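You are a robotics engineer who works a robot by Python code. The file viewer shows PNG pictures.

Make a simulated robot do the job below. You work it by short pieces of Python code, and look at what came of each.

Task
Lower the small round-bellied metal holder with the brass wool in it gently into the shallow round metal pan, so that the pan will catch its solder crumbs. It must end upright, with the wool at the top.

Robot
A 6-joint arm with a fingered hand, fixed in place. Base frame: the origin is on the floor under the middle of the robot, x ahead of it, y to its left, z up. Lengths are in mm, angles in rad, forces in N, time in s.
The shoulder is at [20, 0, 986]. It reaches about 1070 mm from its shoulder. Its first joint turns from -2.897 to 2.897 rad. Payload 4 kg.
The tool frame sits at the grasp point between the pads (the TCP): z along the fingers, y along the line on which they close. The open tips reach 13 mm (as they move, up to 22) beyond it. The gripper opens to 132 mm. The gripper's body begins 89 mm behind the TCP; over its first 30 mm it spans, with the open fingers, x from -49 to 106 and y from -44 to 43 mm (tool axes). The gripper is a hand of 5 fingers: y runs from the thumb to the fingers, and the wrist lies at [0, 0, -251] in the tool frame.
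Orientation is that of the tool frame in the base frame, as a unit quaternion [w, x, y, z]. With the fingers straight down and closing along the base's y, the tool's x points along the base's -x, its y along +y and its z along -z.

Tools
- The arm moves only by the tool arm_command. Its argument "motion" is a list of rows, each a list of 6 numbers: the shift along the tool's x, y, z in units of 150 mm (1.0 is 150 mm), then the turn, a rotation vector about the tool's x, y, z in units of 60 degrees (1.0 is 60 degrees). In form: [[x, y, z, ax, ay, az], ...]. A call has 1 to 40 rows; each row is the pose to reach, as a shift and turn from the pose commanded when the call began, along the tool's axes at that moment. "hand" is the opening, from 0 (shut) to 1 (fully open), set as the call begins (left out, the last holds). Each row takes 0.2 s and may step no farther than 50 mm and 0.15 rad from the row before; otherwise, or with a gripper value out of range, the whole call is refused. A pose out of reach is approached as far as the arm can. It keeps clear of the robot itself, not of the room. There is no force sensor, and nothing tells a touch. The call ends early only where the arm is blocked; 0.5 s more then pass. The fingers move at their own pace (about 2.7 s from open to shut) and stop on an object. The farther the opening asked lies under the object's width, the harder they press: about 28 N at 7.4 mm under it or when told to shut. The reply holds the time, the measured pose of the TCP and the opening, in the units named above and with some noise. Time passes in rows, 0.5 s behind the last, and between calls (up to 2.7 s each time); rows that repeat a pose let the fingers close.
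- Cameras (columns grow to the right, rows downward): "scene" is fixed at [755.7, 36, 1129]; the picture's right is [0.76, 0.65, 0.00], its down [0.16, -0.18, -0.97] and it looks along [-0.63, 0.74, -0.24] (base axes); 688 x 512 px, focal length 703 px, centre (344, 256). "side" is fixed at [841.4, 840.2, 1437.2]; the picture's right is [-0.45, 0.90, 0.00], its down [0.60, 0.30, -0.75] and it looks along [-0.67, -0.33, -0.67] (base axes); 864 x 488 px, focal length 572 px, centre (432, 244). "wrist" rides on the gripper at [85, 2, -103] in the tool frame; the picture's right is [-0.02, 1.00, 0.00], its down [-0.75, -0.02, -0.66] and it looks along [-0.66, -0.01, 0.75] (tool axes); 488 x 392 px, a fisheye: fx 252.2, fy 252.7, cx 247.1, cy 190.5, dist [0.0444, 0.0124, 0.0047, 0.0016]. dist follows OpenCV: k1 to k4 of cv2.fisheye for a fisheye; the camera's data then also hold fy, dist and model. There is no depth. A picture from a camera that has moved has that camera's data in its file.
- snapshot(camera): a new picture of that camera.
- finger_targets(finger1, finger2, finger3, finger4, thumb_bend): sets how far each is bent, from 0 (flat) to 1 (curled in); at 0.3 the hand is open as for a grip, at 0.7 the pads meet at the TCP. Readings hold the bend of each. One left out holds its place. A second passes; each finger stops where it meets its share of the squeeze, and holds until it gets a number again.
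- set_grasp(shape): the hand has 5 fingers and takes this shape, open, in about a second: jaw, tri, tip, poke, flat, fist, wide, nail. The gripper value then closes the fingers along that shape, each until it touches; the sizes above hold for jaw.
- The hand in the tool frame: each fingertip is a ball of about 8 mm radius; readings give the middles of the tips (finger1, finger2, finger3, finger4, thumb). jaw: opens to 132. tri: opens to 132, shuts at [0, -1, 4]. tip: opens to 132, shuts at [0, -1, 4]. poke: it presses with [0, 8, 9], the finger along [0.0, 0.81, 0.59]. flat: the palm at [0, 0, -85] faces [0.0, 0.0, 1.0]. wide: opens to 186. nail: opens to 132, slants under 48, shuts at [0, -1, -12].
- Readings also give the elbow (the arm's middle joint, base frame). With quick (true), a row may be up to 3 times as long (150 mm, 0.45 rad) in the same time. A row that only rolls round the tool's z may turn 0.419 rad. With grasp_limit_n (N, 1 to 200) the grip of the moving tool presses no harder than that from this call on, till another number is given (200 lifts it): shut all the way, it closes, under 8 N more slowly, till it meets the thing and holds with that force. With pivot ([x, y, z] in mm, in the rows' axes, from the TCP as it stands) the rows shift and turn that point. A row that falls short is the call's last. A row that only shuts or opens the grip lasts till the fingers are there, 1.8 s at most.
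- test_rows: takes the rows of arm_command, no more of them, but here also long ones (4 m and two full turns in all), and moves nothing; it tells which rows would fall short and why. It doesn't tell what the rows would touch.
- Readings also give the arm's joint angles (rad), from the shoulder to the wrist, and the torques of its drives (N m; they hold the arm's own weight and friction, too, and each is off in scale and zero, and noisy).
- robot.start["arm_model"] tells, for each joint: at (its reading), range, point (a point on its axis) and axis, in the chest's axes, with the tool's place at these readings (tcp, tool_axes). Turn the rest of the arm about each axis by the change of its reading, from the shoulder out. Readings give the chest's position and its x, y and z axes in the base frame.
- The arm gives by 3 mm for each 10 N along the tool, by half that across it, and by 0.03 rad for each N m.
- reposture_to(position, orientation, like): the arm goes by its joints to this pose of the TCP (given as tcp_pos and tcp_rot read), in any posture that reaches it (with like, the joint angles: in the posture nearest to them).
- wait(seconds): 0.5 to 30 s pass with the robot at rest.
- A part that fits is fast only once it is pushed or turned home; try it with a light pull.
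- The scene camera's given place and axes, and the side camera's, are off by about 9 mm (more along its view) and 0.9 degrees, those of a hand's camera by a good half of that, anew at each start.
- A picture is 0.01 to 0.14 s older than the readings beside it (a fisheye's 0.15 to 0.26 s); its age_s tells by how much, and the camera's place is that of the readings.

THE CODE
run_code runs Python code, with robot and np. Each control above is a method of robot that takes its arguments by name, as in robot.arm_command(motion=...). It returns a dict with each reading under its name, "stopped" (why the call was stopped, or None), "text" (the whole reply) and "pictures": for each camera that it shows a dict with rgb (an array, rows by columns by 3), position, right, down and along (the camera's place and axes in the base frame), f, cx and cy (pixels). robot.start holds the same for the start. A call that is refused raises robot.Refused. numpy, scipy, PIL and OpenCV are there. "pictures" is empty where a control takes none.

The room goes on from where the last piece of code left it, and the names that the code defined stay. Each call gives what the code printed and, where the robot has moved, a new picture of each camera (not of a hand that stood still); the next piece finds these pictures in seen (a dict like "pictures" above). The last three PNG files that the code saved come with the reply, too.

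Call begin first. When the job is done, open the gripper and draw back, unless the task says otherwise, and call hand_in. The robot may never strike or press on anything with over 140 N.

Request:
begin()

```text
The code runs in /workdir/runs/start0.
time: 0.0
tcp_pos: [-134.7, 617.6, 1018.5]
tcp_rot: [0.001, 0.0, 1.0, 0.0]
opening: 131.9
shape: jaw
bend: [0.3, 0.3, 0.3, 0.3, 0.3]
fingertips: [[34.8, 74.5, 5.1], [12.0, 73.1, 5.3], [-11.3, 73.9, 5.3], [-34.7, 74.0, 4.5], [0.0, -76.0, 3.0]]
joint angles: [-1.817, 0.581, 0.0, 1.307, 0.0, 1.251, 0.246]
joint torques: [-0.23, -28.37, -0.8, -9.15, 0.19, 0.32, -0.11]
elbow: [-49.1, 275.0, 1339.9]
chest position: [1.0, -0.7, 984.4]
chest axes: [[1.0, 0.0, 0.0], [0.0, 1.0, 0.0], [0.0, 0.0, 1.0]]
at 0 s; pictures: scene, wrist, side
```

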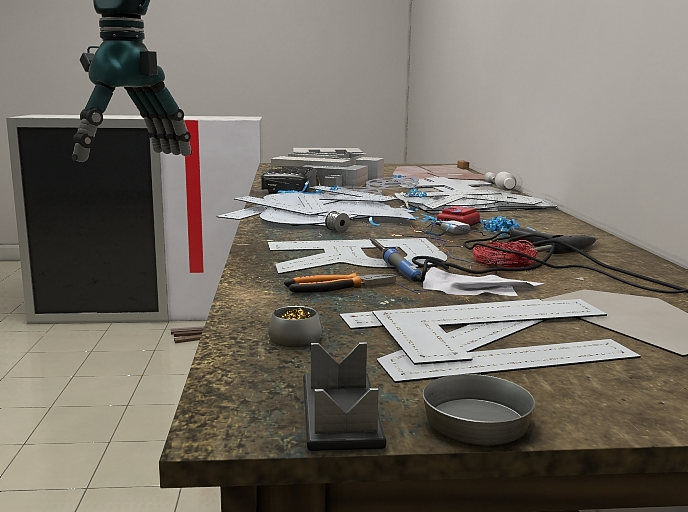

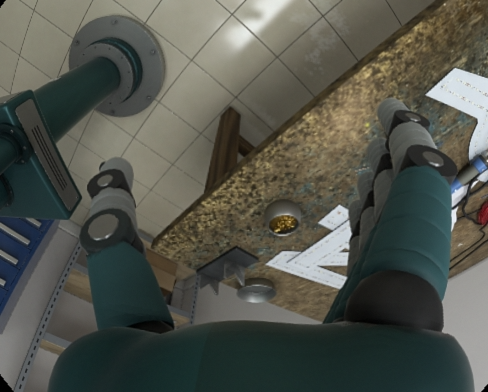

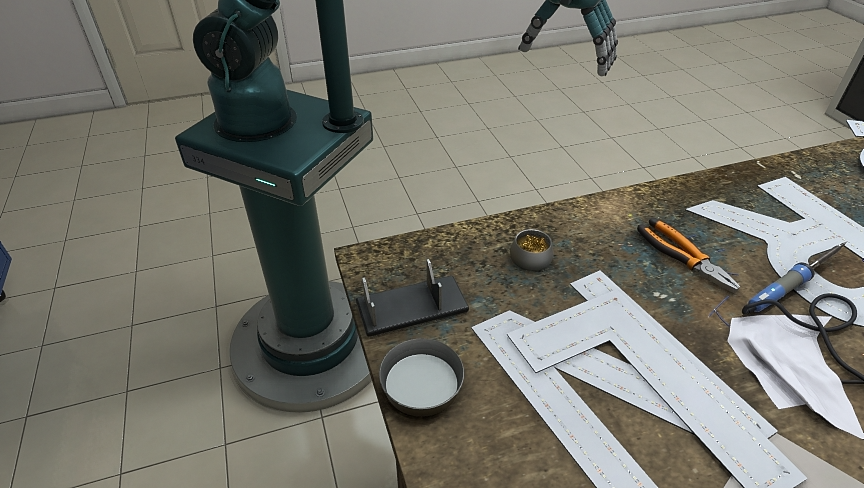

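```python
import cv2, json
from PIL import Image
S=robot.start
for k,v in S.items():
    if k not in('pictures','text'): print(k,v)
for c,p in S['pictures'].items():
    print(c,{k:(v if k!='rgb' else v.shape) for k,v in p.items()})
def crop(p,box,s,name):
    im=Image.fromarray(p['rgb']).crop(box)
    im=im.resize((im.width*s,im.height*s),Image.BICUBIC); im.save(name)
crop(S['pictures']['scene'],(250,290,560,460),4,'a.png')
crop(S['pictures']['side'],(340,210,580,430),5,'b.png')
crop(S['pictures']['wrist'],(180,180,340,320),6,'c.png')
```

```text
stopped None
time 0.0
tcp_pos [-134.7, 617.6, 1018.5]
tcp_rot [0.001, 0.0, 1.0, 0.0]
opening 131.9
shape jaw
bend [0.3, 0.3, 0.3, 0.3, 0.3]
fingertips [[34.8, 74.5, 5.1], [12.0, 73.1, 5.3], [-11.3, 73.9, 5.3], [-34.7, 74.0, 4.5], [0.0, -76.0, 3.0]]
joint angles [-1.817, 0.581, 0.0, 1.307, 0.0, 1.251, 0.246]
joint torques [-0.23, -28.37, -0.8, -9.15, 0.19, 0.32, -0.11]
elbow [-49.1, 275.0, 1339.9]
chest position [1.0, -0.7, 984.4]
chest axes [[1.0, 0.0, 0.0], [0.0, 1.0, 0.0], [0.0, 0.0, 1.0]]
arm_model {'at': [-1.81689, 0.58189, 0.0, 1.30743, -0.00035, 1.25175, 0.24627], 'range': [[-2.86234, 2.86234], [-1.46608, 2.05949], [0.0, 0.0], [0.03491, 2.56563], [-1.46608, 1.46608], [-2.00713, 2.00713], [-3.00197, 3.00197]], 'point': [[20.0, 0.0, -176.1], [20.0, 0.0, 0.0], [1.7, 72.7, 114.0], [-49.1, 275.1, 357.7], [-115.4, 539.0, 310.5], [-134.9, 616.4, 284.2], [-134.9, 616.4, 214.2]], 'axis': [[0.0, 0.0, -1.0], [-0.9699, -0.2437, 0.0], [0.0, 0.0, 0.0], [-0.9699, -0.2437, 0.0], [0.0763, -0.3036, -0.9497], [-0.9698, -0.244, 0.0001], [-0.0003, 0.0006, -1.0]], 'slides': [False, False, False, False, False, False, False], 'tcp': [-135.0, 616.5, 32.8], 'tool_axes': [[-1.0, -0.0003, 0.0003], [-0.0003, 1.0, 0.0006], [-0.0003, 0.0006, -1.0]]}
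scene {'position': array([ 755.7,   36. , 1129. ]), 'right': array([0.7605, 0.6494, 0.    ]), 'down': array([ 0.157 , -0.1838, -0.9704]), 'along': array([-0.6301,  0.7379, -0.2417]), 'f': 703.4, 'cx': 344.0, 'cy': 256.0, 'age_s': 0.079, 'rgb': (512, 688, 3)}
wrist {'position': array([-220.4,  620.1, 1122.9]), 'right': array([0.0209, 0.9998, 0.0019]), 'down': array([ 0.7529, -0.017 ,  0.6579]), 'along': array([ 0.6578, -0.0123, -0.7531]), 'f': 252.2, 'cx': 247.1, 'cy': 190.5, 'fy': 252.7, 'dist': array([0.0444, 0.0124, 0.0047, 0.0016]), 'model': 'fisheye', 'age_s': 0.228, 'rgb': (392, 488, 3)}
side {'position': array([ 841.4,  840.2, 1437.2]), 'right': array([-0.445 ,  0.8955,  0.    ]), 'down': array([ 0.5957,  0.296 , -0.7466]), 'along': array([-0.6686, -0.3322, -0.6652]), 'f': 571.8, 'cx': 432.0, 'cy': 244.0, 'age_s': 0.075, 'rgb': (488, 864, 3)}
at 0 s; pictures: a.png, b.png, c.png
```

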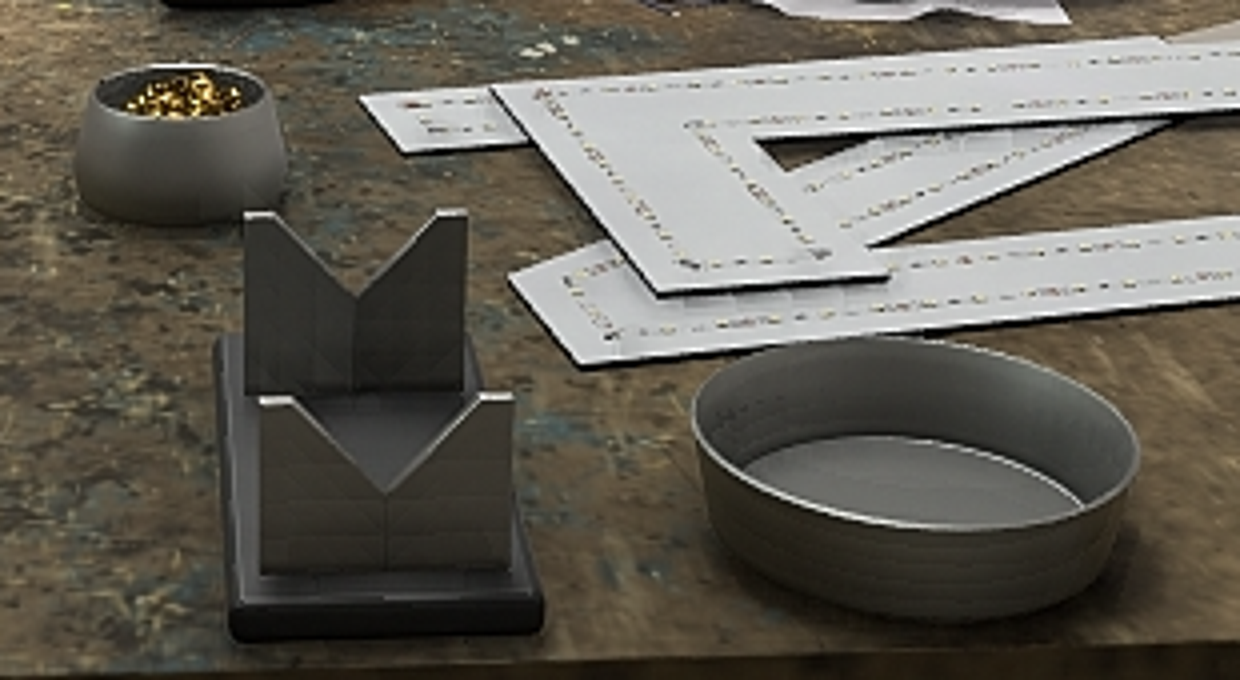

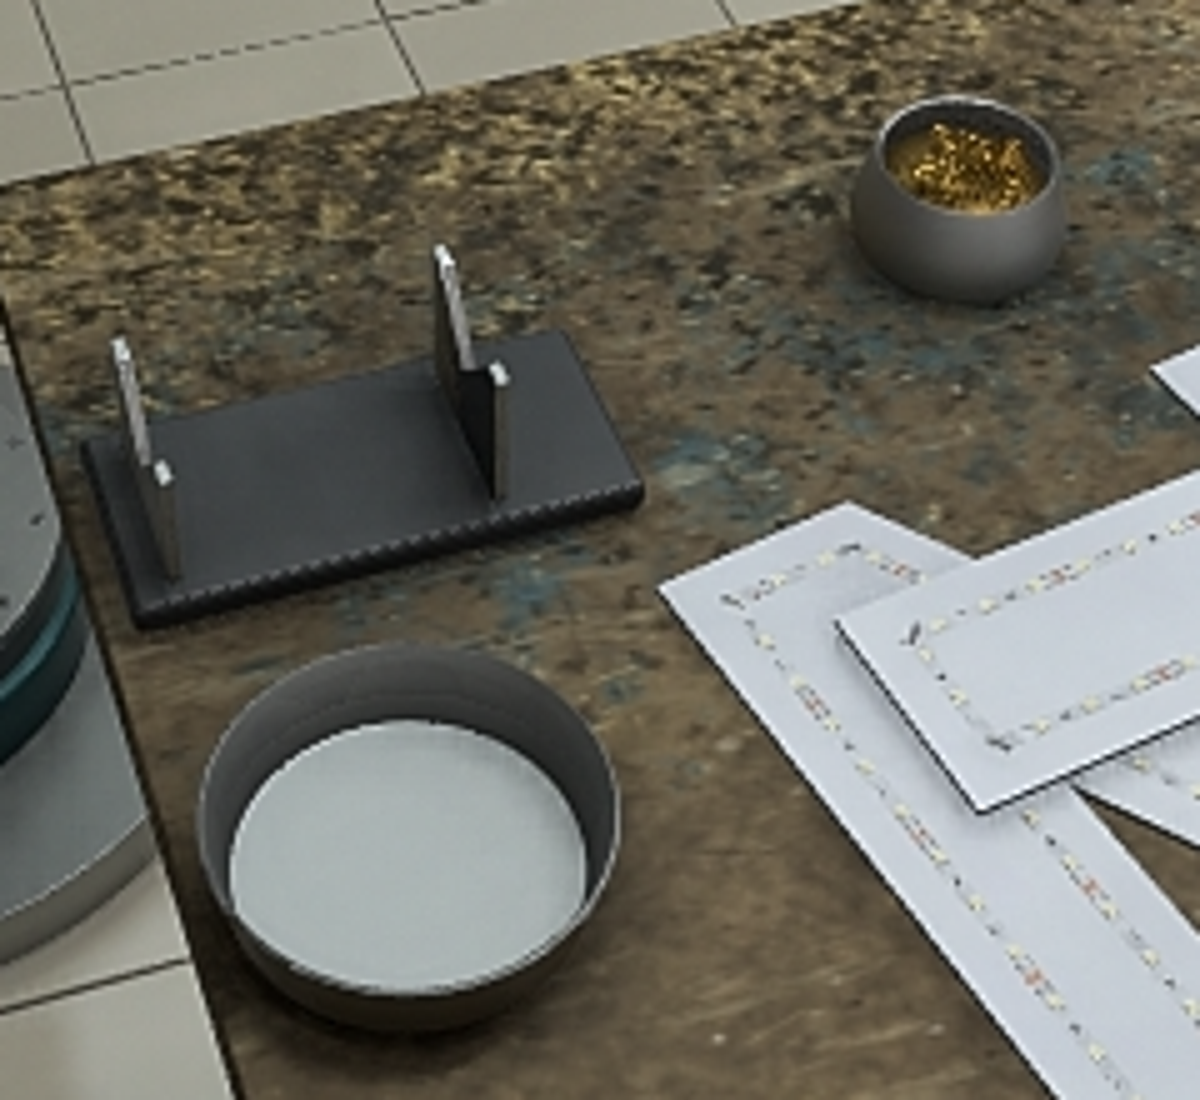

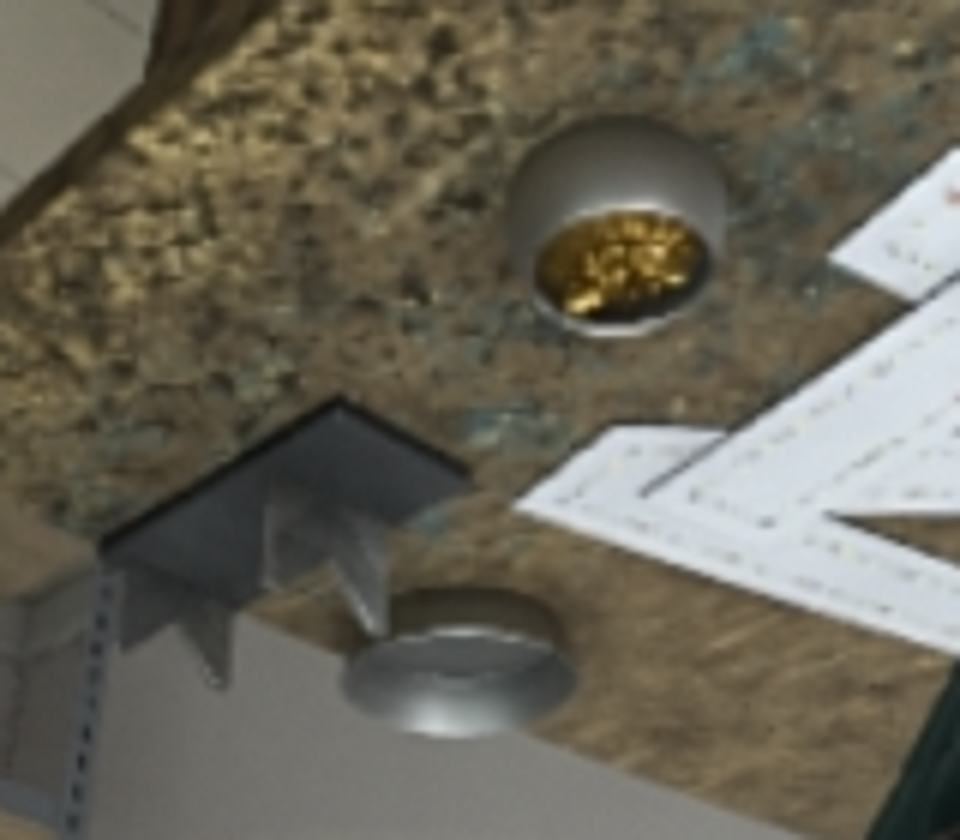

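```python
from scipy.spatial.transform import Rotation as Rot
from scipy.optimize import least_squares
def ray(p,u,v):
    if p.get('model')=='fisheye':
        K=np.array([[p['f'],0,p['cx']],[0,p['fy'],p['cy']],[0,0,1.]])
        xy=cv2.fisheye.undistortPoints(np.array([[[u,v]]],float),K,np.array(p['dist'],float))[0,0]
    else: xy=((u-p['cx'])/p['f'],(v-p['cy'])/p['f'])
    d=xy[0]*np.array(p['right'])+xy[1]*np.array(p['down'])+np.array(p['along'])
    return np.array(p['position'],float),d/np.linalg.norm(d)
def proj(p,X):
    X=np.atleast_2d(X)-p['position']
    x=X@p['right'];y=X@p['down'];z=X@p['along']
    if p.get('model')=='fisheye':
        r=np.hypot(x,y)+1e-9;th=np.arctan2(r,z);k=p['dist']
        td=th*(1+k[0]*th**2+k[1]*th**4+k[2]*th**6+k[3]*th**8)
        return np.c_[p['cx']+p['f']*td*x/r,p['cy']+p['fy']*td*y/r]
    return np.c_[p['cx']+p['f']*x/z,p['cy']+p['f']*y/z]
def tri(rs):
    A=np.zeros((3,3));b=np.zeros(3)
    for o,d in rs:
        M=np.eye(3)-np.outer(d,d);A+=M;b+=M@o
    X=np.linalg.solve(A,b)
    return X,[round(float(np.linalg.norm(np.cross(X-o,d))),1) for o,d in rs]
def onz(p,u,v,z):
    o,d=ray(p,u,v);return o+d*(z-o[2])/d[2]
P0=S['pictures']
def T(sc,sd,wr=None):
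    rs=[ray(P0['scene'],*sc),ray(P0['side'],*sd)]
    a=tri(rs)
    if wr: return a,tri(rs+[ray(P0['wrist'],*wr)])
    return a
print('holder',T((295.2,313),(533.6,241),(283.7,224.7)))
print('pan',T((479,398),(422,374),(256.7,293.7)))
print('letter tip',T((250+508/4,290+274/4),(340+658/5,210+588/5),(180+515/6,180+506/6)))
print('letter tip2',T((250+360/4,290+97/4),(340+1152/5,210+368/5),(180+830/6,180+258/6)))
print('corner',T((160,461),(335,248)))
print('stand top',T((250+453/4,290+213/4),(340+499/5,210+372/5)))
```

```text
holder ((array([131.57137008, 674.27030758, 822.30633407]), [8.0, 8.0]), (array([128.85197379, 677.11397422, 820.70800804]), [8.2, 8.4, 3.4]))
pan ((array([438.60610238, 627.35573502, 811.68776101]), [7.9, 7.9]), (array([436.87996942, 630.4093927 , 809.41091057]), [8.2, 8.4, 3.6]))
letter tip ((array([309.15348314, 643.96034927, 802.15938058]), [24.3, 24.3]), (array([304.10134932, 649.27782826, 797.21447186]), [25.1, 24.5, 6.3]))
letter tip2 ((array([157.66599366, 748.4949239 , 797.75768066]), [20.3, 20.3]), (array([154.76388929, 751.80775207, 796.2434297 ]), [20.3, 20.6, 3.7]))
corner (array([260.1476012 , 366.87116279, 787.58609656]), [8.2, 8.2])
stand top (array([314.5439727 , 591.95069182, 850.02580311]), [7.3, 7.3])
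at 0 s; pictures: none, as the robot has not moved
```

```python
def q2R(q): return Rot.from_quat([q[1],q[2],q[3],q[0]]).as_matrix()
def R2q(R):
    x,y,z,w=Rot.from_matrix(R).as_quat();return [w,x,y,z]
Rdown=np.diag([-1.,1,-1])
def Ryaw(deg): return Rot.from_euler('z',deg,degrees=True).as_matrix()@Rdown
cmd={'p':np.array(S['tcp_pos'],float),'R':Rdown.copy()}
last=S
def rows_to(p,R,step=35,astep=0.12,smooth=True):
    p0,R0=cmd['p'],cmd['R']
    d=R0.T@(np.array(p,float)-p0); rv=Rot.from_matrix(R0.T@R).as_rotvec()
    n=max(1,int(np.ceil(max(np.linalg.norm(d)/step,np.linalg.norm(rv)/astep))))
    if smooth and n>1:
        n=min(40,int(np.ceil(n*1.58))); ts=[(1-np.cos(np.pi*(i+1)/n))/2 for i in range(n)]
    else: ts=[(i+1)/n for i in range(n)]
    return [list(d*t/150)+list(rv*t/(np.pi/3)) for t in ts]
def show(r):
    print({k:r.get(k) for k in('time','stopped','tcp_pos','tcp_rot','opening','bend','joint angles','joint torques')}); print(' tips',r.get('fingertips'))
def go(p,R=None,step=35,astep=0.12,smooth=True,hold=0,quiet=False,**kw):
    global last
    if R is None:R=cmd['R']
    rows=rows_to(p,R,step,astep,smooth); rows+= [rows[-1]]*hold
    r=robot.arm_command(motion=[[float(x) for x in w] for w in rows],**kw)
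    last=r
    if r['stopped']:
        print('STOPPED',r['text']); cmd['p']=np.array(r['tcp_pos'],float);cmd['R']=q2R(r['tcp_rot'])
    else: cmd['p']=np.array(p,float);cmd['R']=R.copy()
    if not quiet: show(r)
    return r
views=[]
def snap(cams=('scene','side','wrist')):
    d={}
    for c in cams:
        r=robot.snapshot(camera=c); d[c]=r['pictures'][c]
    d['r']=r; views.append(d); return d
print(robot.test_rows(motion=rows_to([130,660,1000],Ryaw(-50)))['text'])
r=go([130,660,1000],Ryaw(-50))
r=robot.set_grasp(shape='tri');show(r)
v=snap()
```

```text
every row is in reach
fingertips at the last pose, as now bent (base frame): [[164.0, 733.0, 995.0], [179.0, 716.0, 995.0], [194.0, 697.0, 995.0], [209.0, 680.0, 995.0], [72.0, 610.0, 997.0]]
{'time': 3.1, 'stopped': None, 'tcp_pos': [131.4, 659.9, 998.9], 'tcp_rot': [-0.002, 0.422, 0.907, 0.0], 'opening': 131.9, 'bend': [0.3, 0.3, 0.3, 0.3, 0.3], 'joint angles': [-1.4, 0.674, 0.0, 1.189, -0.01, 1.279, 0.709], 'joint torques': [0.32, -29.47, -0.88, -9.58, 0.43, 0.11, -0.01]}
 tips [[34.8, 74.5, 5.1], [12.0, 73.1, 5.3], [-11.3, 73.9, 5.3], [-34.7, 74.0, 4.5], [0.0, -76.0, 3.0]]
{'time': 4.0, 'stopped': None, 'tcp_pos': [131.3, 659.9, 998.9], 'tcp_rot': [-0.001, 0.42, 0.907, 0.0], 'opening': 132.0, 'bend': [0.04, 0.3, 0.3, 0.04, 0.27], 'joint angles': [-1.4, 0.674, 0.0, 1.189, -0.009, 1.279, 0.707], 'joint torques': [0.29, -30.14, -1.64, -9.29, 0.18, 0.19, 0.14]}
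 tips [[35.0, 99.3, -9.6], [12.0, 73.1, 5.3], [-11.3, 73.9, 5.3], [-34.7, 99.0, -10.0], [0.0, -76.0, 3.0]]
at 4 s; pictures: scene, wrist, side
```

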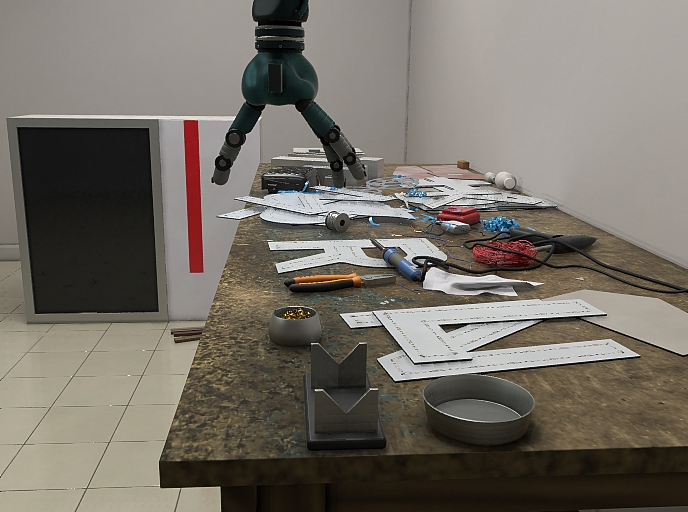

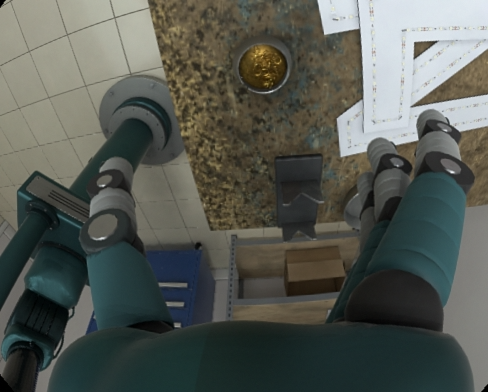

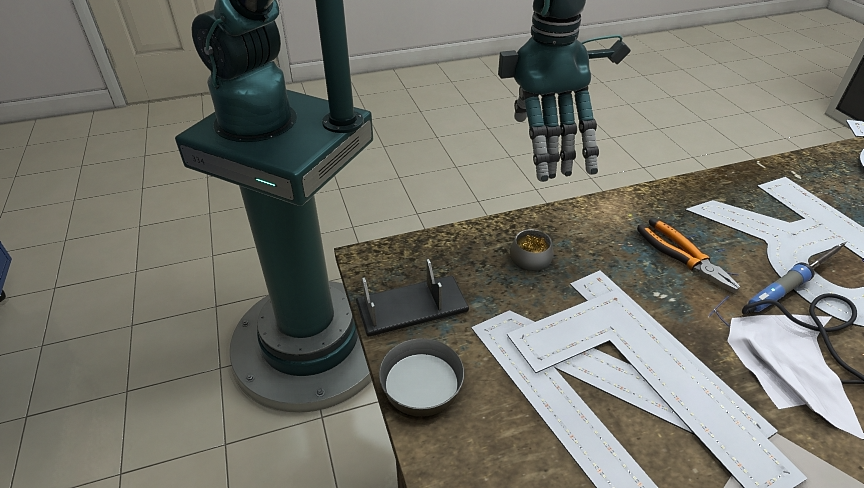

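```python
r=go([130,660,930],Ryaw(-50),hand=0.5,hold=6); v=snap()
crop(v['scene'],(190,20,400,360),3,'a.png')
crop(v['wrist'],(0,0,488,392),2,'b.png')
r=go([420,640,950],Ryaw(-50),hold=1); v=snap()
```

```text
{'time': 6.5, 'stopped': None, 'tcp_pos': [129.9, 658.4, 930.3], 'tcp_rot': [-0.001, 0.42, 0.907, 0.0], 'opening': 65.8, 'bend': [0.02, 0.5, 0.5, 0.02, 0.5], 'joint angles': [-1.403, 0.717, 0.0, 1.306, -0.005, 1.119, 0.709], 'joint torques': [0.53, -30.36, -1.87, -9.29, 0.17, 0.22, -0.06]}
 tips [[34.8, 101.3, -11.1], [11.9, 40.5, 4.9], [-12.0, 41.0, 4.3], [-35.4, 101.0, -11.3], [-0.2, -42.8, 2.5]]
{'time': 9.9, 'stopped': None, 'tcp_pos': [420.3, 639.1, 950.3], 'tcp_rot': [-0.001, 0.422, 0.907, 0.0], 'opening': 66.1, 'bend': [0.02, 0.5, 0.5, 0.02, 0.5], 'joint angles': [-1.009, 0.956, 0.0, 0.764, -0.017, 1.422, 0.326], 'joint torques': [0.34, -36.67, -1.22, -9.34, 0.15, 0.17, -0.07]}
 tips [[34.8, 101.3, -11.1], [11.9, 40.5, 4.9], [-12.0, 41.0, 4.3], [-35.4, 101.0, -11.3], [-0.2, -42.8, 2.5]]
at 10 s; pictures: scene, wrist, side, a.png, b.png
```

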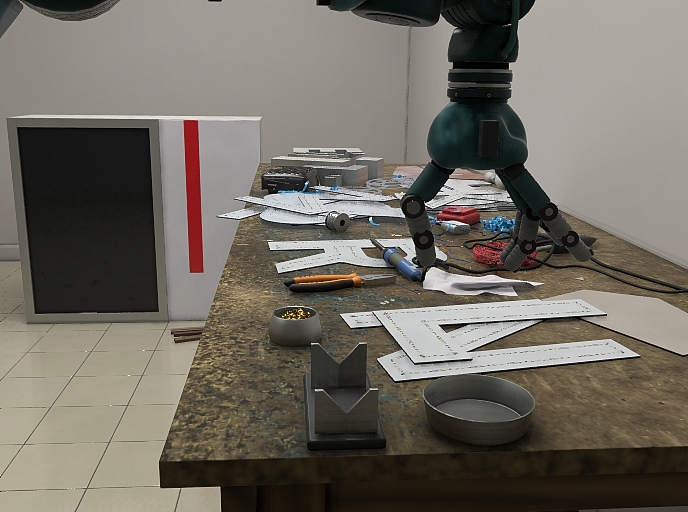

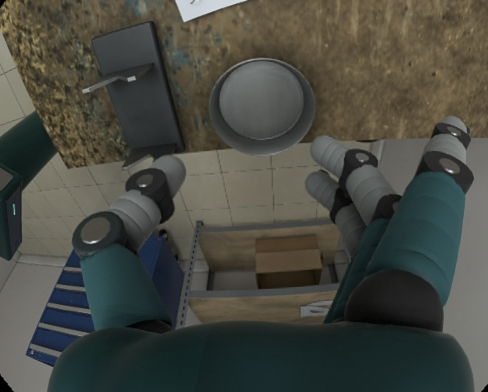

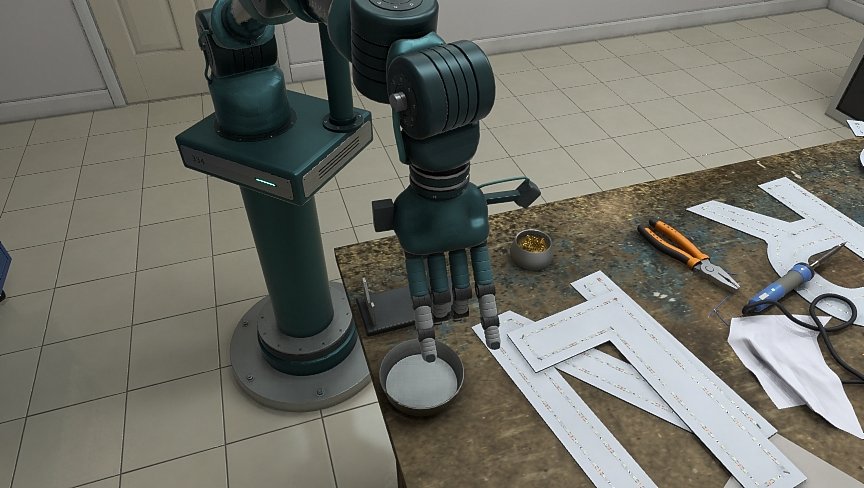

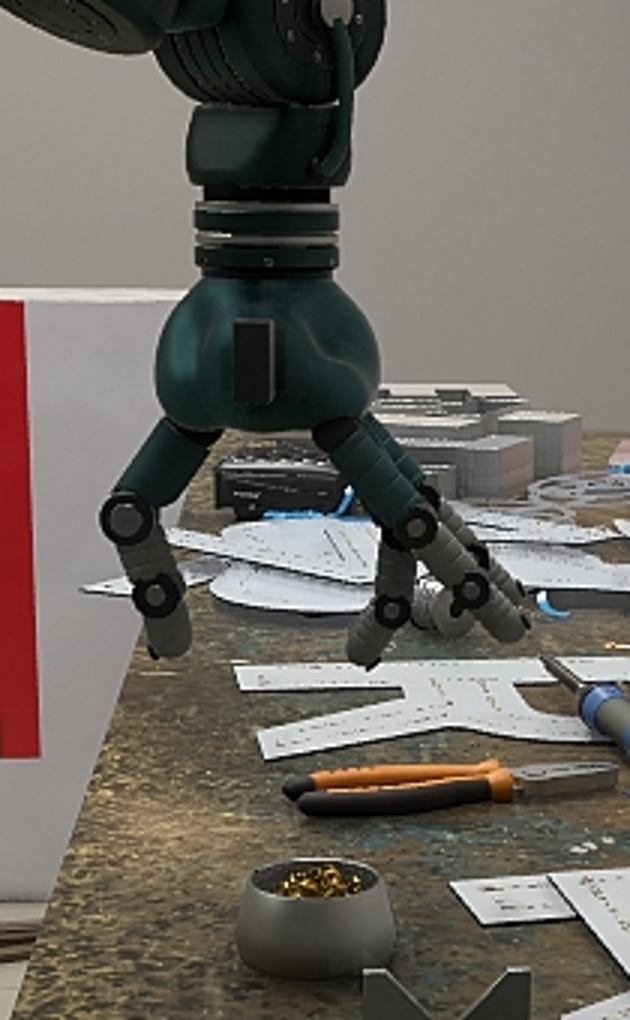

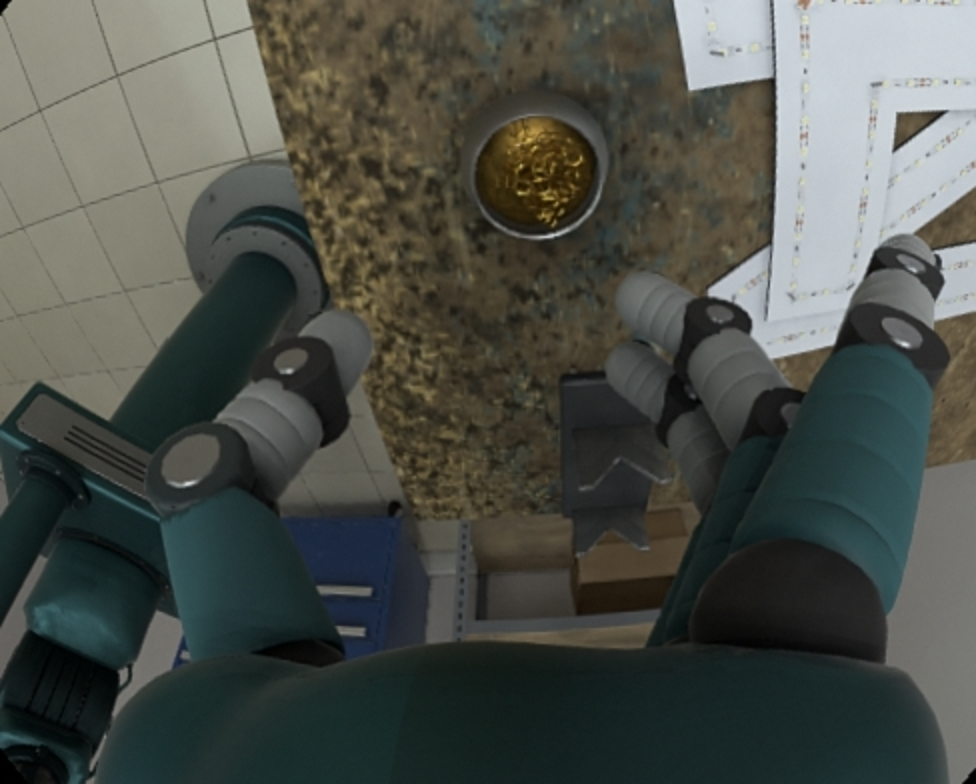

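```python
r=go([370,690,930],Ryaw(-50),hold=2,quiet=True); v=snap()
r=go([400,630,930],Ryaw(20),hold=2,quiet=True); v=snap()
r=go([400,630,930],Ryaw(-110),hold=2,quiet=True); v=snap()
r=go([130,690,930],Ryaw(-110),hold=2,quiet=True); v=snap()
r=go([110,670,930],Ryaw(20),hold=2,quiet=True); v=snap()
r=go([70,740,930],Ryaw(-50),hold=2); v=snap()
def sheet(idx,name):
    ims=[views[i]['wrist']['rgb'] for i in idx]
    W=np.vstack([np.hstack(ims[:3]),np.hstack(ims[3:6])]);Image.fromarray(W).save(name)
print(len(views)); sheet(range(3,9),'a.png')
```

```text
{'time': 36.1, 'stopped': None, 'tcp_pos': [71.1, 738.6, 930.0], 'tcp_rot': [0.001, 0.423, 0.906, -0.001], 'opening': 66.1, 'bend': [0.02, 0.5, 0.5, 0.02, 0.5], 'joint angles': [-1.503, 0.918, 0.0, 0.904, 0.002, 1.325, 0.801], 'joint torques': [0.12, -36.77, -2.06, -9.08, 0.14, 0.3, 0.07]}
 tips [[34.8, 101.3, -11.1], [11.9, 40.5, 4.9], [-12.0, 41.0, 4.3], [-35.4, 101.0, -11.3], [-0.2, -42.8, 2.5]]
9
at 36 s; pictures: scene, wrist, side, a.png
```

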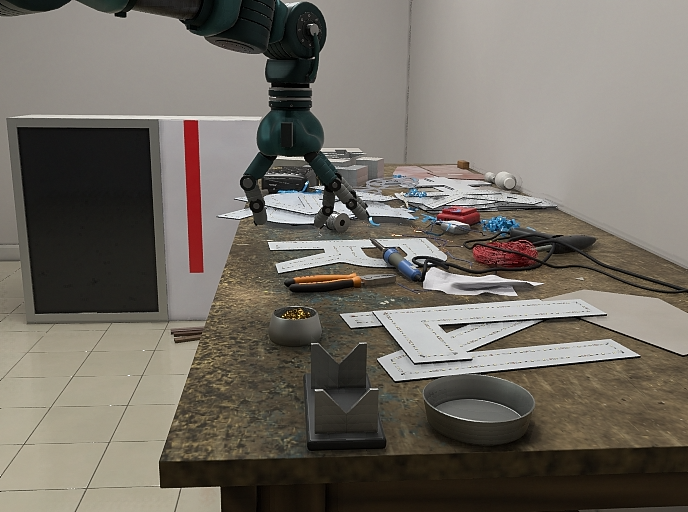

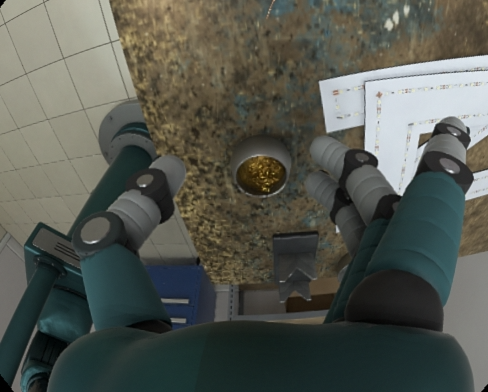

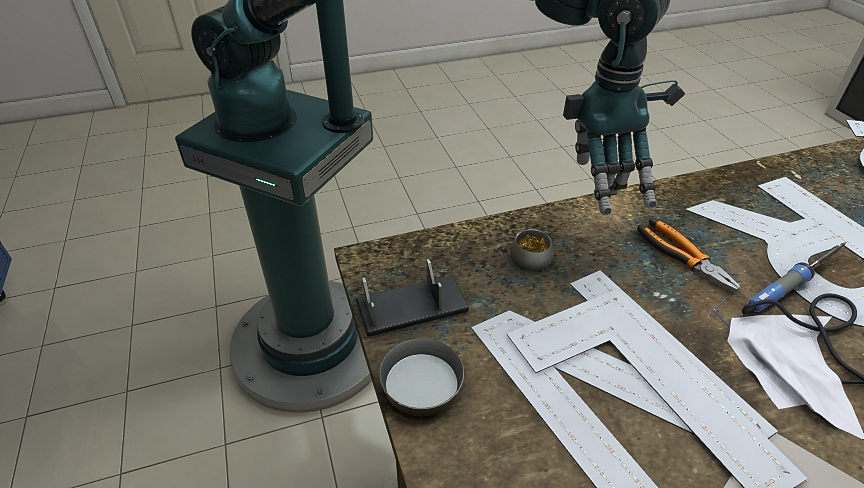

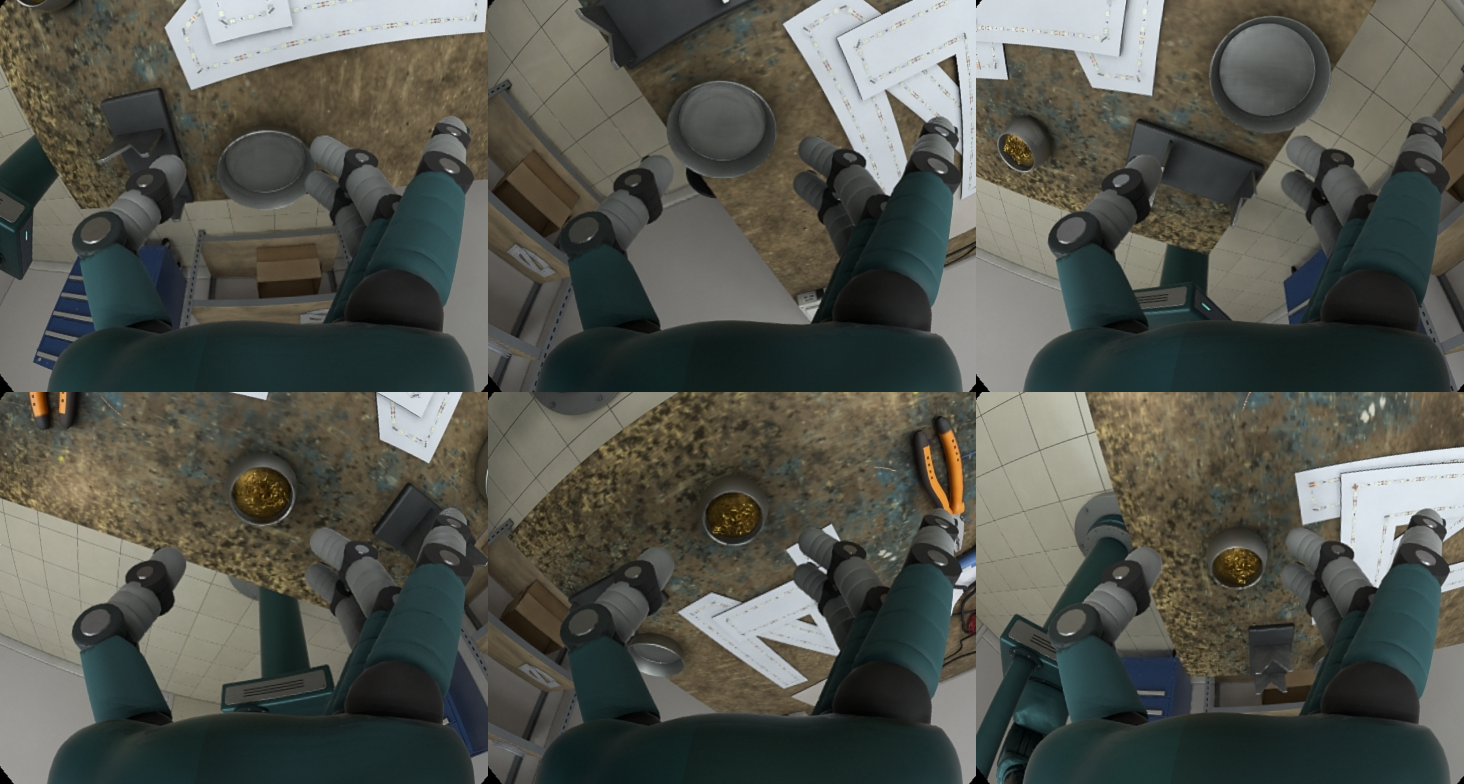

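```python
cams=[('wrist',P0['wrist'])]+[('wrist',v['wrist']) for v in views]+[('side',P0['side']),('scene',P0['scene'])]
x0,y0,res=-100,380,0.8
NX,NY=900,750
gx,gy=np.meshgrid(x0+res*np.arange(NX),y0+res*np.arange(NY)[::-1])
def rect(p,z):
    X=np.c_[gx.ravel(),gy.ravel(),np.full(gx.size,z)]
    uv=proj(p,X).astype(np.float32); ok=((X-p['position'])@p['along'])>10
    uv[~ok]=-10
    uv=uv.reshape(NY,NX,2)
    return cv2.remap(p['rgb'],uv[...,0],uv[...,1],cv2.INTER_CUBIC),uv
rects=[rect(p,778) for n,p in cams]
sift=cv2.SIFT_create(contrastThreshold=0.015)
F=[]
for im,uv in rects:
    g=cv2.cvtColor(im,cv2.COLOR_RGB2GRAY);k,d=sift.detectAndCompute(g,None)
    F.append((np.array([a.pt for a in k]),d))
bf=cv2.BFMatcher();M=[]
for i in range(len(cams)):
    for j in range(i+1,len(cams)):
        m=bf.knnMatch(F[i][1],F[j][1],k=2)
        m=[a for a,b in m if a.distance<0.8*b.distance]
        A=np.array([F[i][0][a.queryIdx] for a in m]).reshape(-1,2);B=np.array([F[j][0][a.trainIdx] for a in m]).reshape(-1,2)
        ok=np.linalg.norm(A-B,axis=1)<45
        A,B=A[ok],B[ok]
        if len(A)<12: continue
        H,inl=cv2.findHomography(A,B,cv2.RANSAC,2.0)
        if H is None or inl.sum()<12: continue
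        inl=inl.ravel()>0;A,B=A[inl],B[inl]
        def px(c,A): return proj(cams[c][1],np.c_[x0+res*A[:,0],y0+res*(NY-1-A[:,1]),np.full(len(A),778)])
        sel=np.random.RandomState(0).permutation(len(A))[:60]
        M.append((i,j,px(i,A[sel]),px(j,B[sel])));print(i,j,len(A),np.round((B-A).mean(0)*res,1))
Image.fromarray(np.vstack([np.hstack([rects[2][0],rects[3][0]]),np.hstack([rects[6][0],rects[10][0]])])).save('a.png')
```

```text
0 1 251 [ 2.1 -0.8]
0 2 237 [ 1.9 -2.3]
0 3 74 [ 5.  -0.9]
0 4 125 [ 0.5 -2.9]
0 6 174 [ 9.2 -1.4]
0 7 461 [5.4 0.5]
0 8 305 [-2.3  4.7]
0 9 416 [ 1.8 -1.7]
0 10 249 [-1.3  7. ]
1 2 861 [-0.4 -1.5]
1 3 331 [ 1.3 -0.3]
1 4 502 [-2.7 -2. ]
1 5 23 [-6.   3.6]
1 6 408 [ 5.2 -0.8]
1 7 536 [4.3 1. ]
1 8 729 [-4.7  4.8]
1 9 559 [-0.1 -1.3]
1 10 429 [-3.3  8. ]
1 11 25 [-30.7 -12.2]
2 3 309 [2.1 1.4]
2 4 446 [-1.8 -0.5]
2 6 310 [6.1 0.6]
2 7 468 [4.5 2.3]
2 8 764 [-4.1  6.3]
2 9 534 [0.2 0.1]
2 10 390 [-2.8  9.4]
2 11 23 [-33.7  -8.3]
3 4 711 [-3.5 -2.2]
3 5 165 [-3.6  3.6]
3 6 250 [ 3.2 -1.4]
3 7 126 [5.4 1.2]
3 8 446 [-6.9  4.1]
3 9 158 [-2.  -1.5]
3 10 430 [-4.   8.4]
3 11 236 [-23.2 -12.7]
4 5 103 [-0.3  5.5]
4 6 366 [7.5 0.6]
4 7 306 [8.  2.7]
4 8 575 [-2.6  6.5]
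4 9 314 [2.2 0.5]
4 10 520 [-0.3 10. ]
4 11 262 [-24.2 -10.2]
5 6 79 [ 6.5 -5.2]
5 7 60 [11.  -2.9]
5 8 13 [-1.1  0.9]
5 10 62 [1.3 3.9]
5 11 73 [-20. -17.]
6 7 373 [-0.9  1.4]
6 8 329 [-10.3   5.7]
6 9 236 [-6.1 -0.4]
6 10 367 [-8.   8.5]
6 11 33 [-30.1 -12. ]
7 8 685 [-8.   4.5]
7 9 667 [-3.9 -1.7]
7 10 627 [-7.   6.4]
8 9 718 [ 4.  -6.2]
8 10 708 [1.4 3. ]
8 11 144 [-29.4 -13.7]
9 10 522 [-2.8  8.4]
10 11 302 [-22.2 -21. ]
at 36 s; pictures: a.png
```

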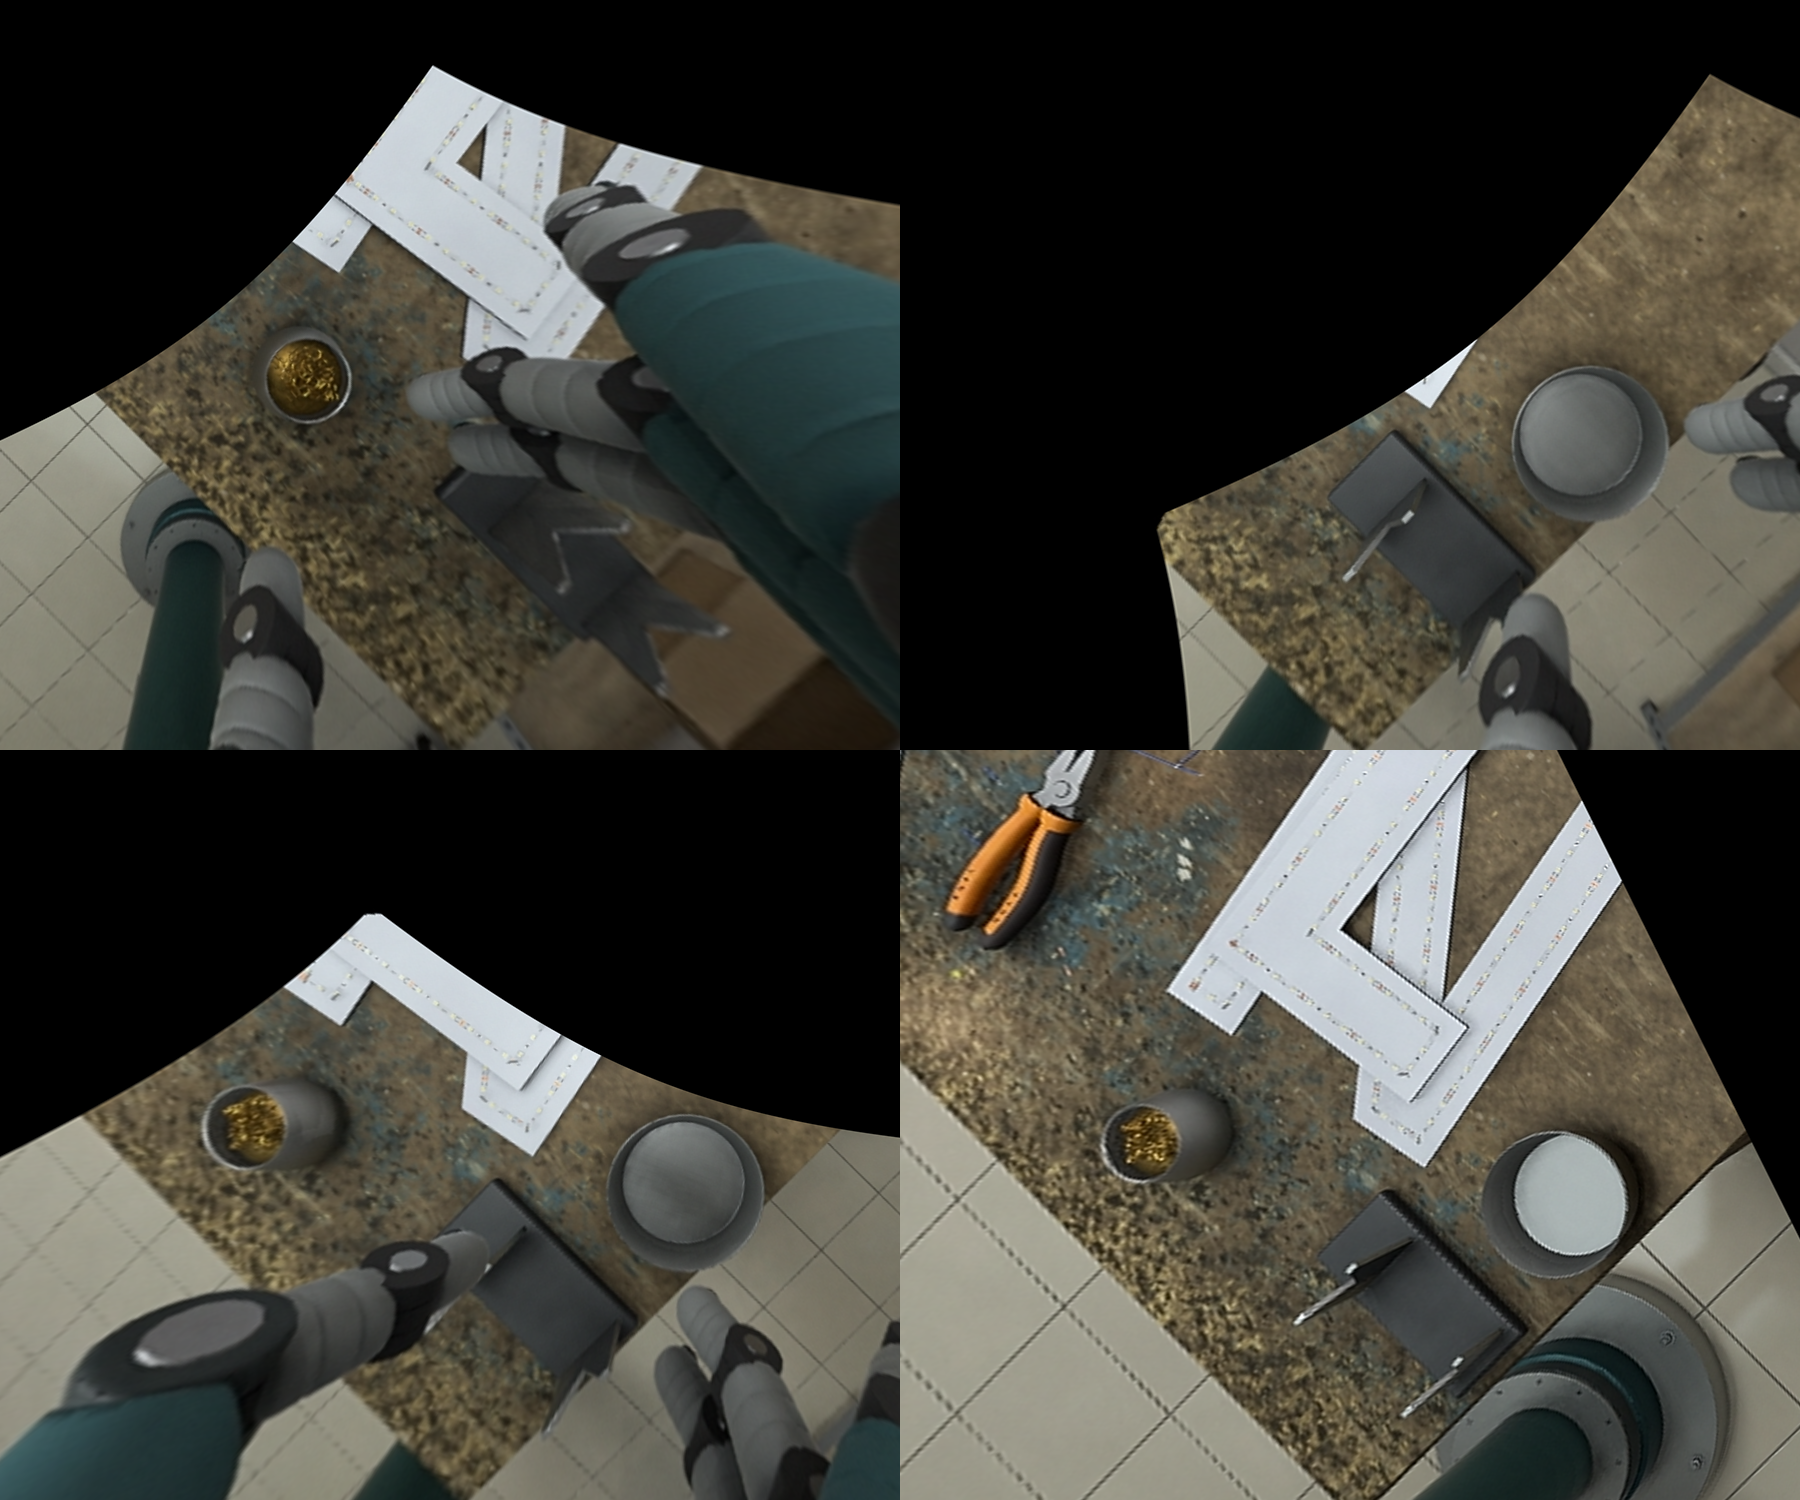

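```python
def corr(p,d):
    q=dict(p);C=np.c_[p['right'],p['down'],p['along']]
    U,_,Vt=np.linalg.svd(C);C=U@Vt
    C2=C@Rot.from_rotvec(d[3:6]).as_matrix()
    q['position']=np.array(p['position'])+C@d[:3];q['right'],q['down'],q['along']=C2.T
    return q
def norm_rays(p,uv):
    if p.get('model')=='fisheye':
        K=np.array([[p['f'],0,p['cx']],[0,p['fy'],p['cy']],[0,0,1.]])
        xy=cv2.fisheye.undistortPoints(uv.reshape(-1,1,2).astype(float),K,np.array(p['dist'],float)).reshape(-1,2)
    else: xy=(uv-[p['cx'],p['cy']])/p['f']
    return np.c_[xy,np.ones(len(xy))]
def back(p,n,z):
    d=n@np.array([p['right'],p['down'],p['along']]);return p['position']+d*((z-p['position'][2])/d[:,2])[:,None]
MM=[(i,j,norm_rays(cams[i][1],a),norm_rays(cams[j][1],b),a,b) for i,j,a,b in M]
NW=10
def getc(x):
    cs=[]
    for k,(n,p) in enumerate(cams):
        if n=='wrist': cs.append(corr(p,x[1:7]+x[19+6*k:25+6*k]))
        elif n=='side': cs.append(corr(p,x[7:13]))
        else: cs.append(corr(p,x[13:19]))
    return cs
def fun(x):
    cs=getc(x);out=[]
    for i,j,na,nb,a,b in MM:
        Xa=back(cs[i],na,x[0]);Xb=back(cs[j],nb,x[0]);Xm=(Xa+Xb)/2
        e=np.r_[(proj(cs[i],Xm)-a).ravel(),(proj(cs[j],Xm)-b).ravel()]/0.5
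        out.append(np.sign(e)*np.sqrt(np.log1p(e*e))*0.5)
    s=np.r_[[3,3,3,.006,.006,.006],[6,6,9,.01,.01,.01]*2,[.5,.5,.5,.0015,.0015,.0015]*NW]
    out.append(x[1:]/s)
    return np.concatenate(out)
x=np.zeros(19+6*NW);x[0]=778
sc=np.r_[1,[1,1,1,.002,.002,.002]*(3+NW)]
sol=least_squares(fun,x,x_scale=sc,max_nfev=40);XS=sol.x
np.set_printoptions(precision=4,suppress=True,linewidth=150)
print(XS[0]);print(XS[1:].reshape(-1,6));print(np.std(sol.fun))
print(np.sqrt(np.diag(np.linalg.inv(sol.jac.T@sol.jac)))[:19])
CS=getc(XS);ZT=XS[0]
def fix(name,p): return corr(p,{'wrist':XS[1:7],'side':XS[7:13],'scene':XS[13:19]}[name])
print(tri([ray(CS[11],295.2,313),ray(CS[10],533.6,241),ray(CS[0],283.7,224.7)]))
print(tri([ray(CS[11],479,398),ray(CS[10],422,374),ray(CS[0],256.7,293.7)]))
```

```text
782.0893153362803
[[ 2.1956  5.2856  0.7819 -0.0016 -0.0099 -0.0046]
 [ 1.5488  0.427  -1.1419 -0.0008  0.0007 -0.0033]
 [ 6.4442 12.7776 -0.0936  0.0024  0.0065 -0.012 ]
 [-0.1979 -0.3611  0.3997  0.0006 -0.0001 -0.0011]
 [ 0.2572 -0.5456  0.1675  0.0013  0.0006 -0.0001]
 [-0.5716  0.4006  0.1603 -0.0002 -0.0008 -0.0004]
 [-0.4642 -0.565  -1.0535  0.0026 -0.0001  0.0003]
 [ 0.7558  0.8476  1.1974 -0.0023  0.0003  0.0004]
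 [-0.09   -0.2234 -0.2589  0.0003  0.0004 -0.0007]
 [ 0.3528  0.3431 -0.5535 -0.0017 -0.0004  0.0013]
 [-0.142  -0.8542  0.6041  0.0007 -0.0009  0.0008]
 [ 0.7449  0.894  -0.4243 -0.0013  0.0003  0.0001]
 [-0.584   0.2108 -0.217  -0.0002 -0.     -0.0009]]
0.13738337447563176
[2.5366 0.3284 1.6768 1.9055 0.0007 0.0009 0.001  1.1378 2.1601 1.9956 0.0012 0.0012 0.001  1.6315 2.5593 1.3891 0.0011 0.002  0.0007]
(array([138.4482, 679.0822, 817.6823]), [0.4, 0.4, 0.1])
(array([445.2819, 631.045 , 808.135 ]), [0.7, 0.9, 0.7])
at 36 s; pictures: none, as the robot has not moved
```

```python
from PIL import ImageDraw
def circ(c,r,z,n=72):
    t=np.linspace(0,2*np.pi,n);return np.c_[c[0]+r*np.cos(t),c[1]+r*np.sin(t),np.full(n,z)]
def over(p,center,half,s,curves=(),balls=()):
    c=proj(p,center)[0];box=(int(c[0]-half[0]),int(c[1]-half[1]),int(c[0]-half[0])+2*half[0],int(c[1]-half[1])+2*half[1])
    im=Image.fromarray(p['rgb']).crop(box);im=im.resize((im.width*s,im.height*s),Image.BICUBIC);d=ImageDraw.Draw(im)
    f=lambda X:(proj(p,X)-box[:2]+OFF)*s
    for X in curves:
        for a in f(X): d.ellipse([a[0]-1,a[1]-1,a[0]+1,a[1]+1],fill=(255,0,0))
    for X,r in balls:
        w=X-p['position'];w/=np.linalg.norm(w);e1=np.cross(w,[0,0,1.]);e1/=np.linalg.norm(e1);e2=np.cross(w,e1)
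        t=np.linspace(0,2*np.pi,24)[:,None]
        for a in f(X+r*(np.cos(t)*e1+np.sin(t)*e2)): d.ellipse([a[0]-1,a[1]-1,a[0]+1,a[1]+1],fill=(0,255,0))
    return np.array(im)
OFF=0.0
def tips(r): return np.array(r['tcp_pos'])+np.array(r['fingertips'])@q2R(r['tcp_rot']).T
ims=[]
for i in (1,2):
    v=views[i];tp=tips(v['r'])
    ims.append(np.hstack([over(fix(c,v[c]),tp.mean(0),(110,60),4,balls=[(t,8) for t in tp]) for c in('scene','side')]))
Image.fromarray(np.vstack(ims)).save('a.png')
v=views[1];tp=tips(v['r']);Image.fromarray(over(fix('wrist',v['wrist']),np.array(v['r']['tcp_pos']),(220,100),4,balls=[(t,8) for t in tp])).save('b.png')
H=np.array([138.4,679.1]);PN=np.array([445.3,631.])
hc=[circ(H,24,817.7,36),circ(H,31.5,793,36)];pc=[circ(PN,55,808),circ(PN,47,784)]
row1=[over(CS[k],np.r_[H,803],(45,45),5,hc) for k in(11,10,2,6)]
row2=[over(CS[k],np.r_[PN,797],(75,75),3,pc) for k in(11,10,3,6)]
Image.fromarray(np.vstack([np.hstack(row1),np.hstack(row2)])).save('c.png')
```

```text
Traceback (most recent call last):
  File "code8", line 20, in <module>
    v=views[i];tp=tips(v['r'])
                  ~~~~^^^^^^^^
  File "code8", line 17, in tips
    def tips(r): return np.array(r['tcp_pos'])+np.array(r['fingertips'])@q2R(r['tcp_rot']).T
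                                 ~^^^^^^^^^^^
KeyError: 'tcp_pos'
at 36 s; pictures: none, as the robot has not moved
```

```python
ft=last['fingertips']
views[1]['r']={'tcp_pos':[129.9,658.4,930.3],'tcp_rot':[-0.001,0.42,0.907,0],'fingertips':ft}
views[2]['r']={'tcp_pos':[420.3,639.1,950.3],'tcp_rot':[-0.001,0.422,0.907,0],'fingertips':ft}
def snap(cams=('scene','side','wrist')):
    d={}
    for c in cams:
        r=robot.snapshot(camera=c); d[c]=r['pictures'][c]
    d['r']=last; views.append(d); return d
ims=[]
for i in (1,2):
    v=views[i];tp=tips(v['r'])
    ims.append(np.hstack([over(fix(c,v[c]),tp.mean(0),(110,60),4,balls=[(t,8) for t in tp]) for c in('scene','side')]))
Image.fromarray(np.vstack(ims)).save('a.png')
v=views[1];tp=tips(v['r']);Image.fromarray(over(fix('wrist',v['wrist']),np.array(v['r']['tcp_pos']),(220,100),4,balls=[(t,8) for t in tp])).save('b.png')
H=np.array([138.4,679.1]);PN=np.array([445.3,631.])
hc=[circ(H,24,817.7,36),circ(H,31.5,793,36)];pc=[circ(PN,55,808),circ(PN,47,784)]
row1=[over(CS[k],np.r_[H,803],(45,45),5,hc) for k in(11,10,2,6)]
row2=[over(CS[k],np.r_[PN,797],(75,75),3,pc) for k in(11,10,3,6)]
Image.fromarray(np.vstack([np.hstack(row1),np.hstack(row2)])).save('c.png')
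```

```text
at 36 s; pictures: a.png, b.png, c.png
```

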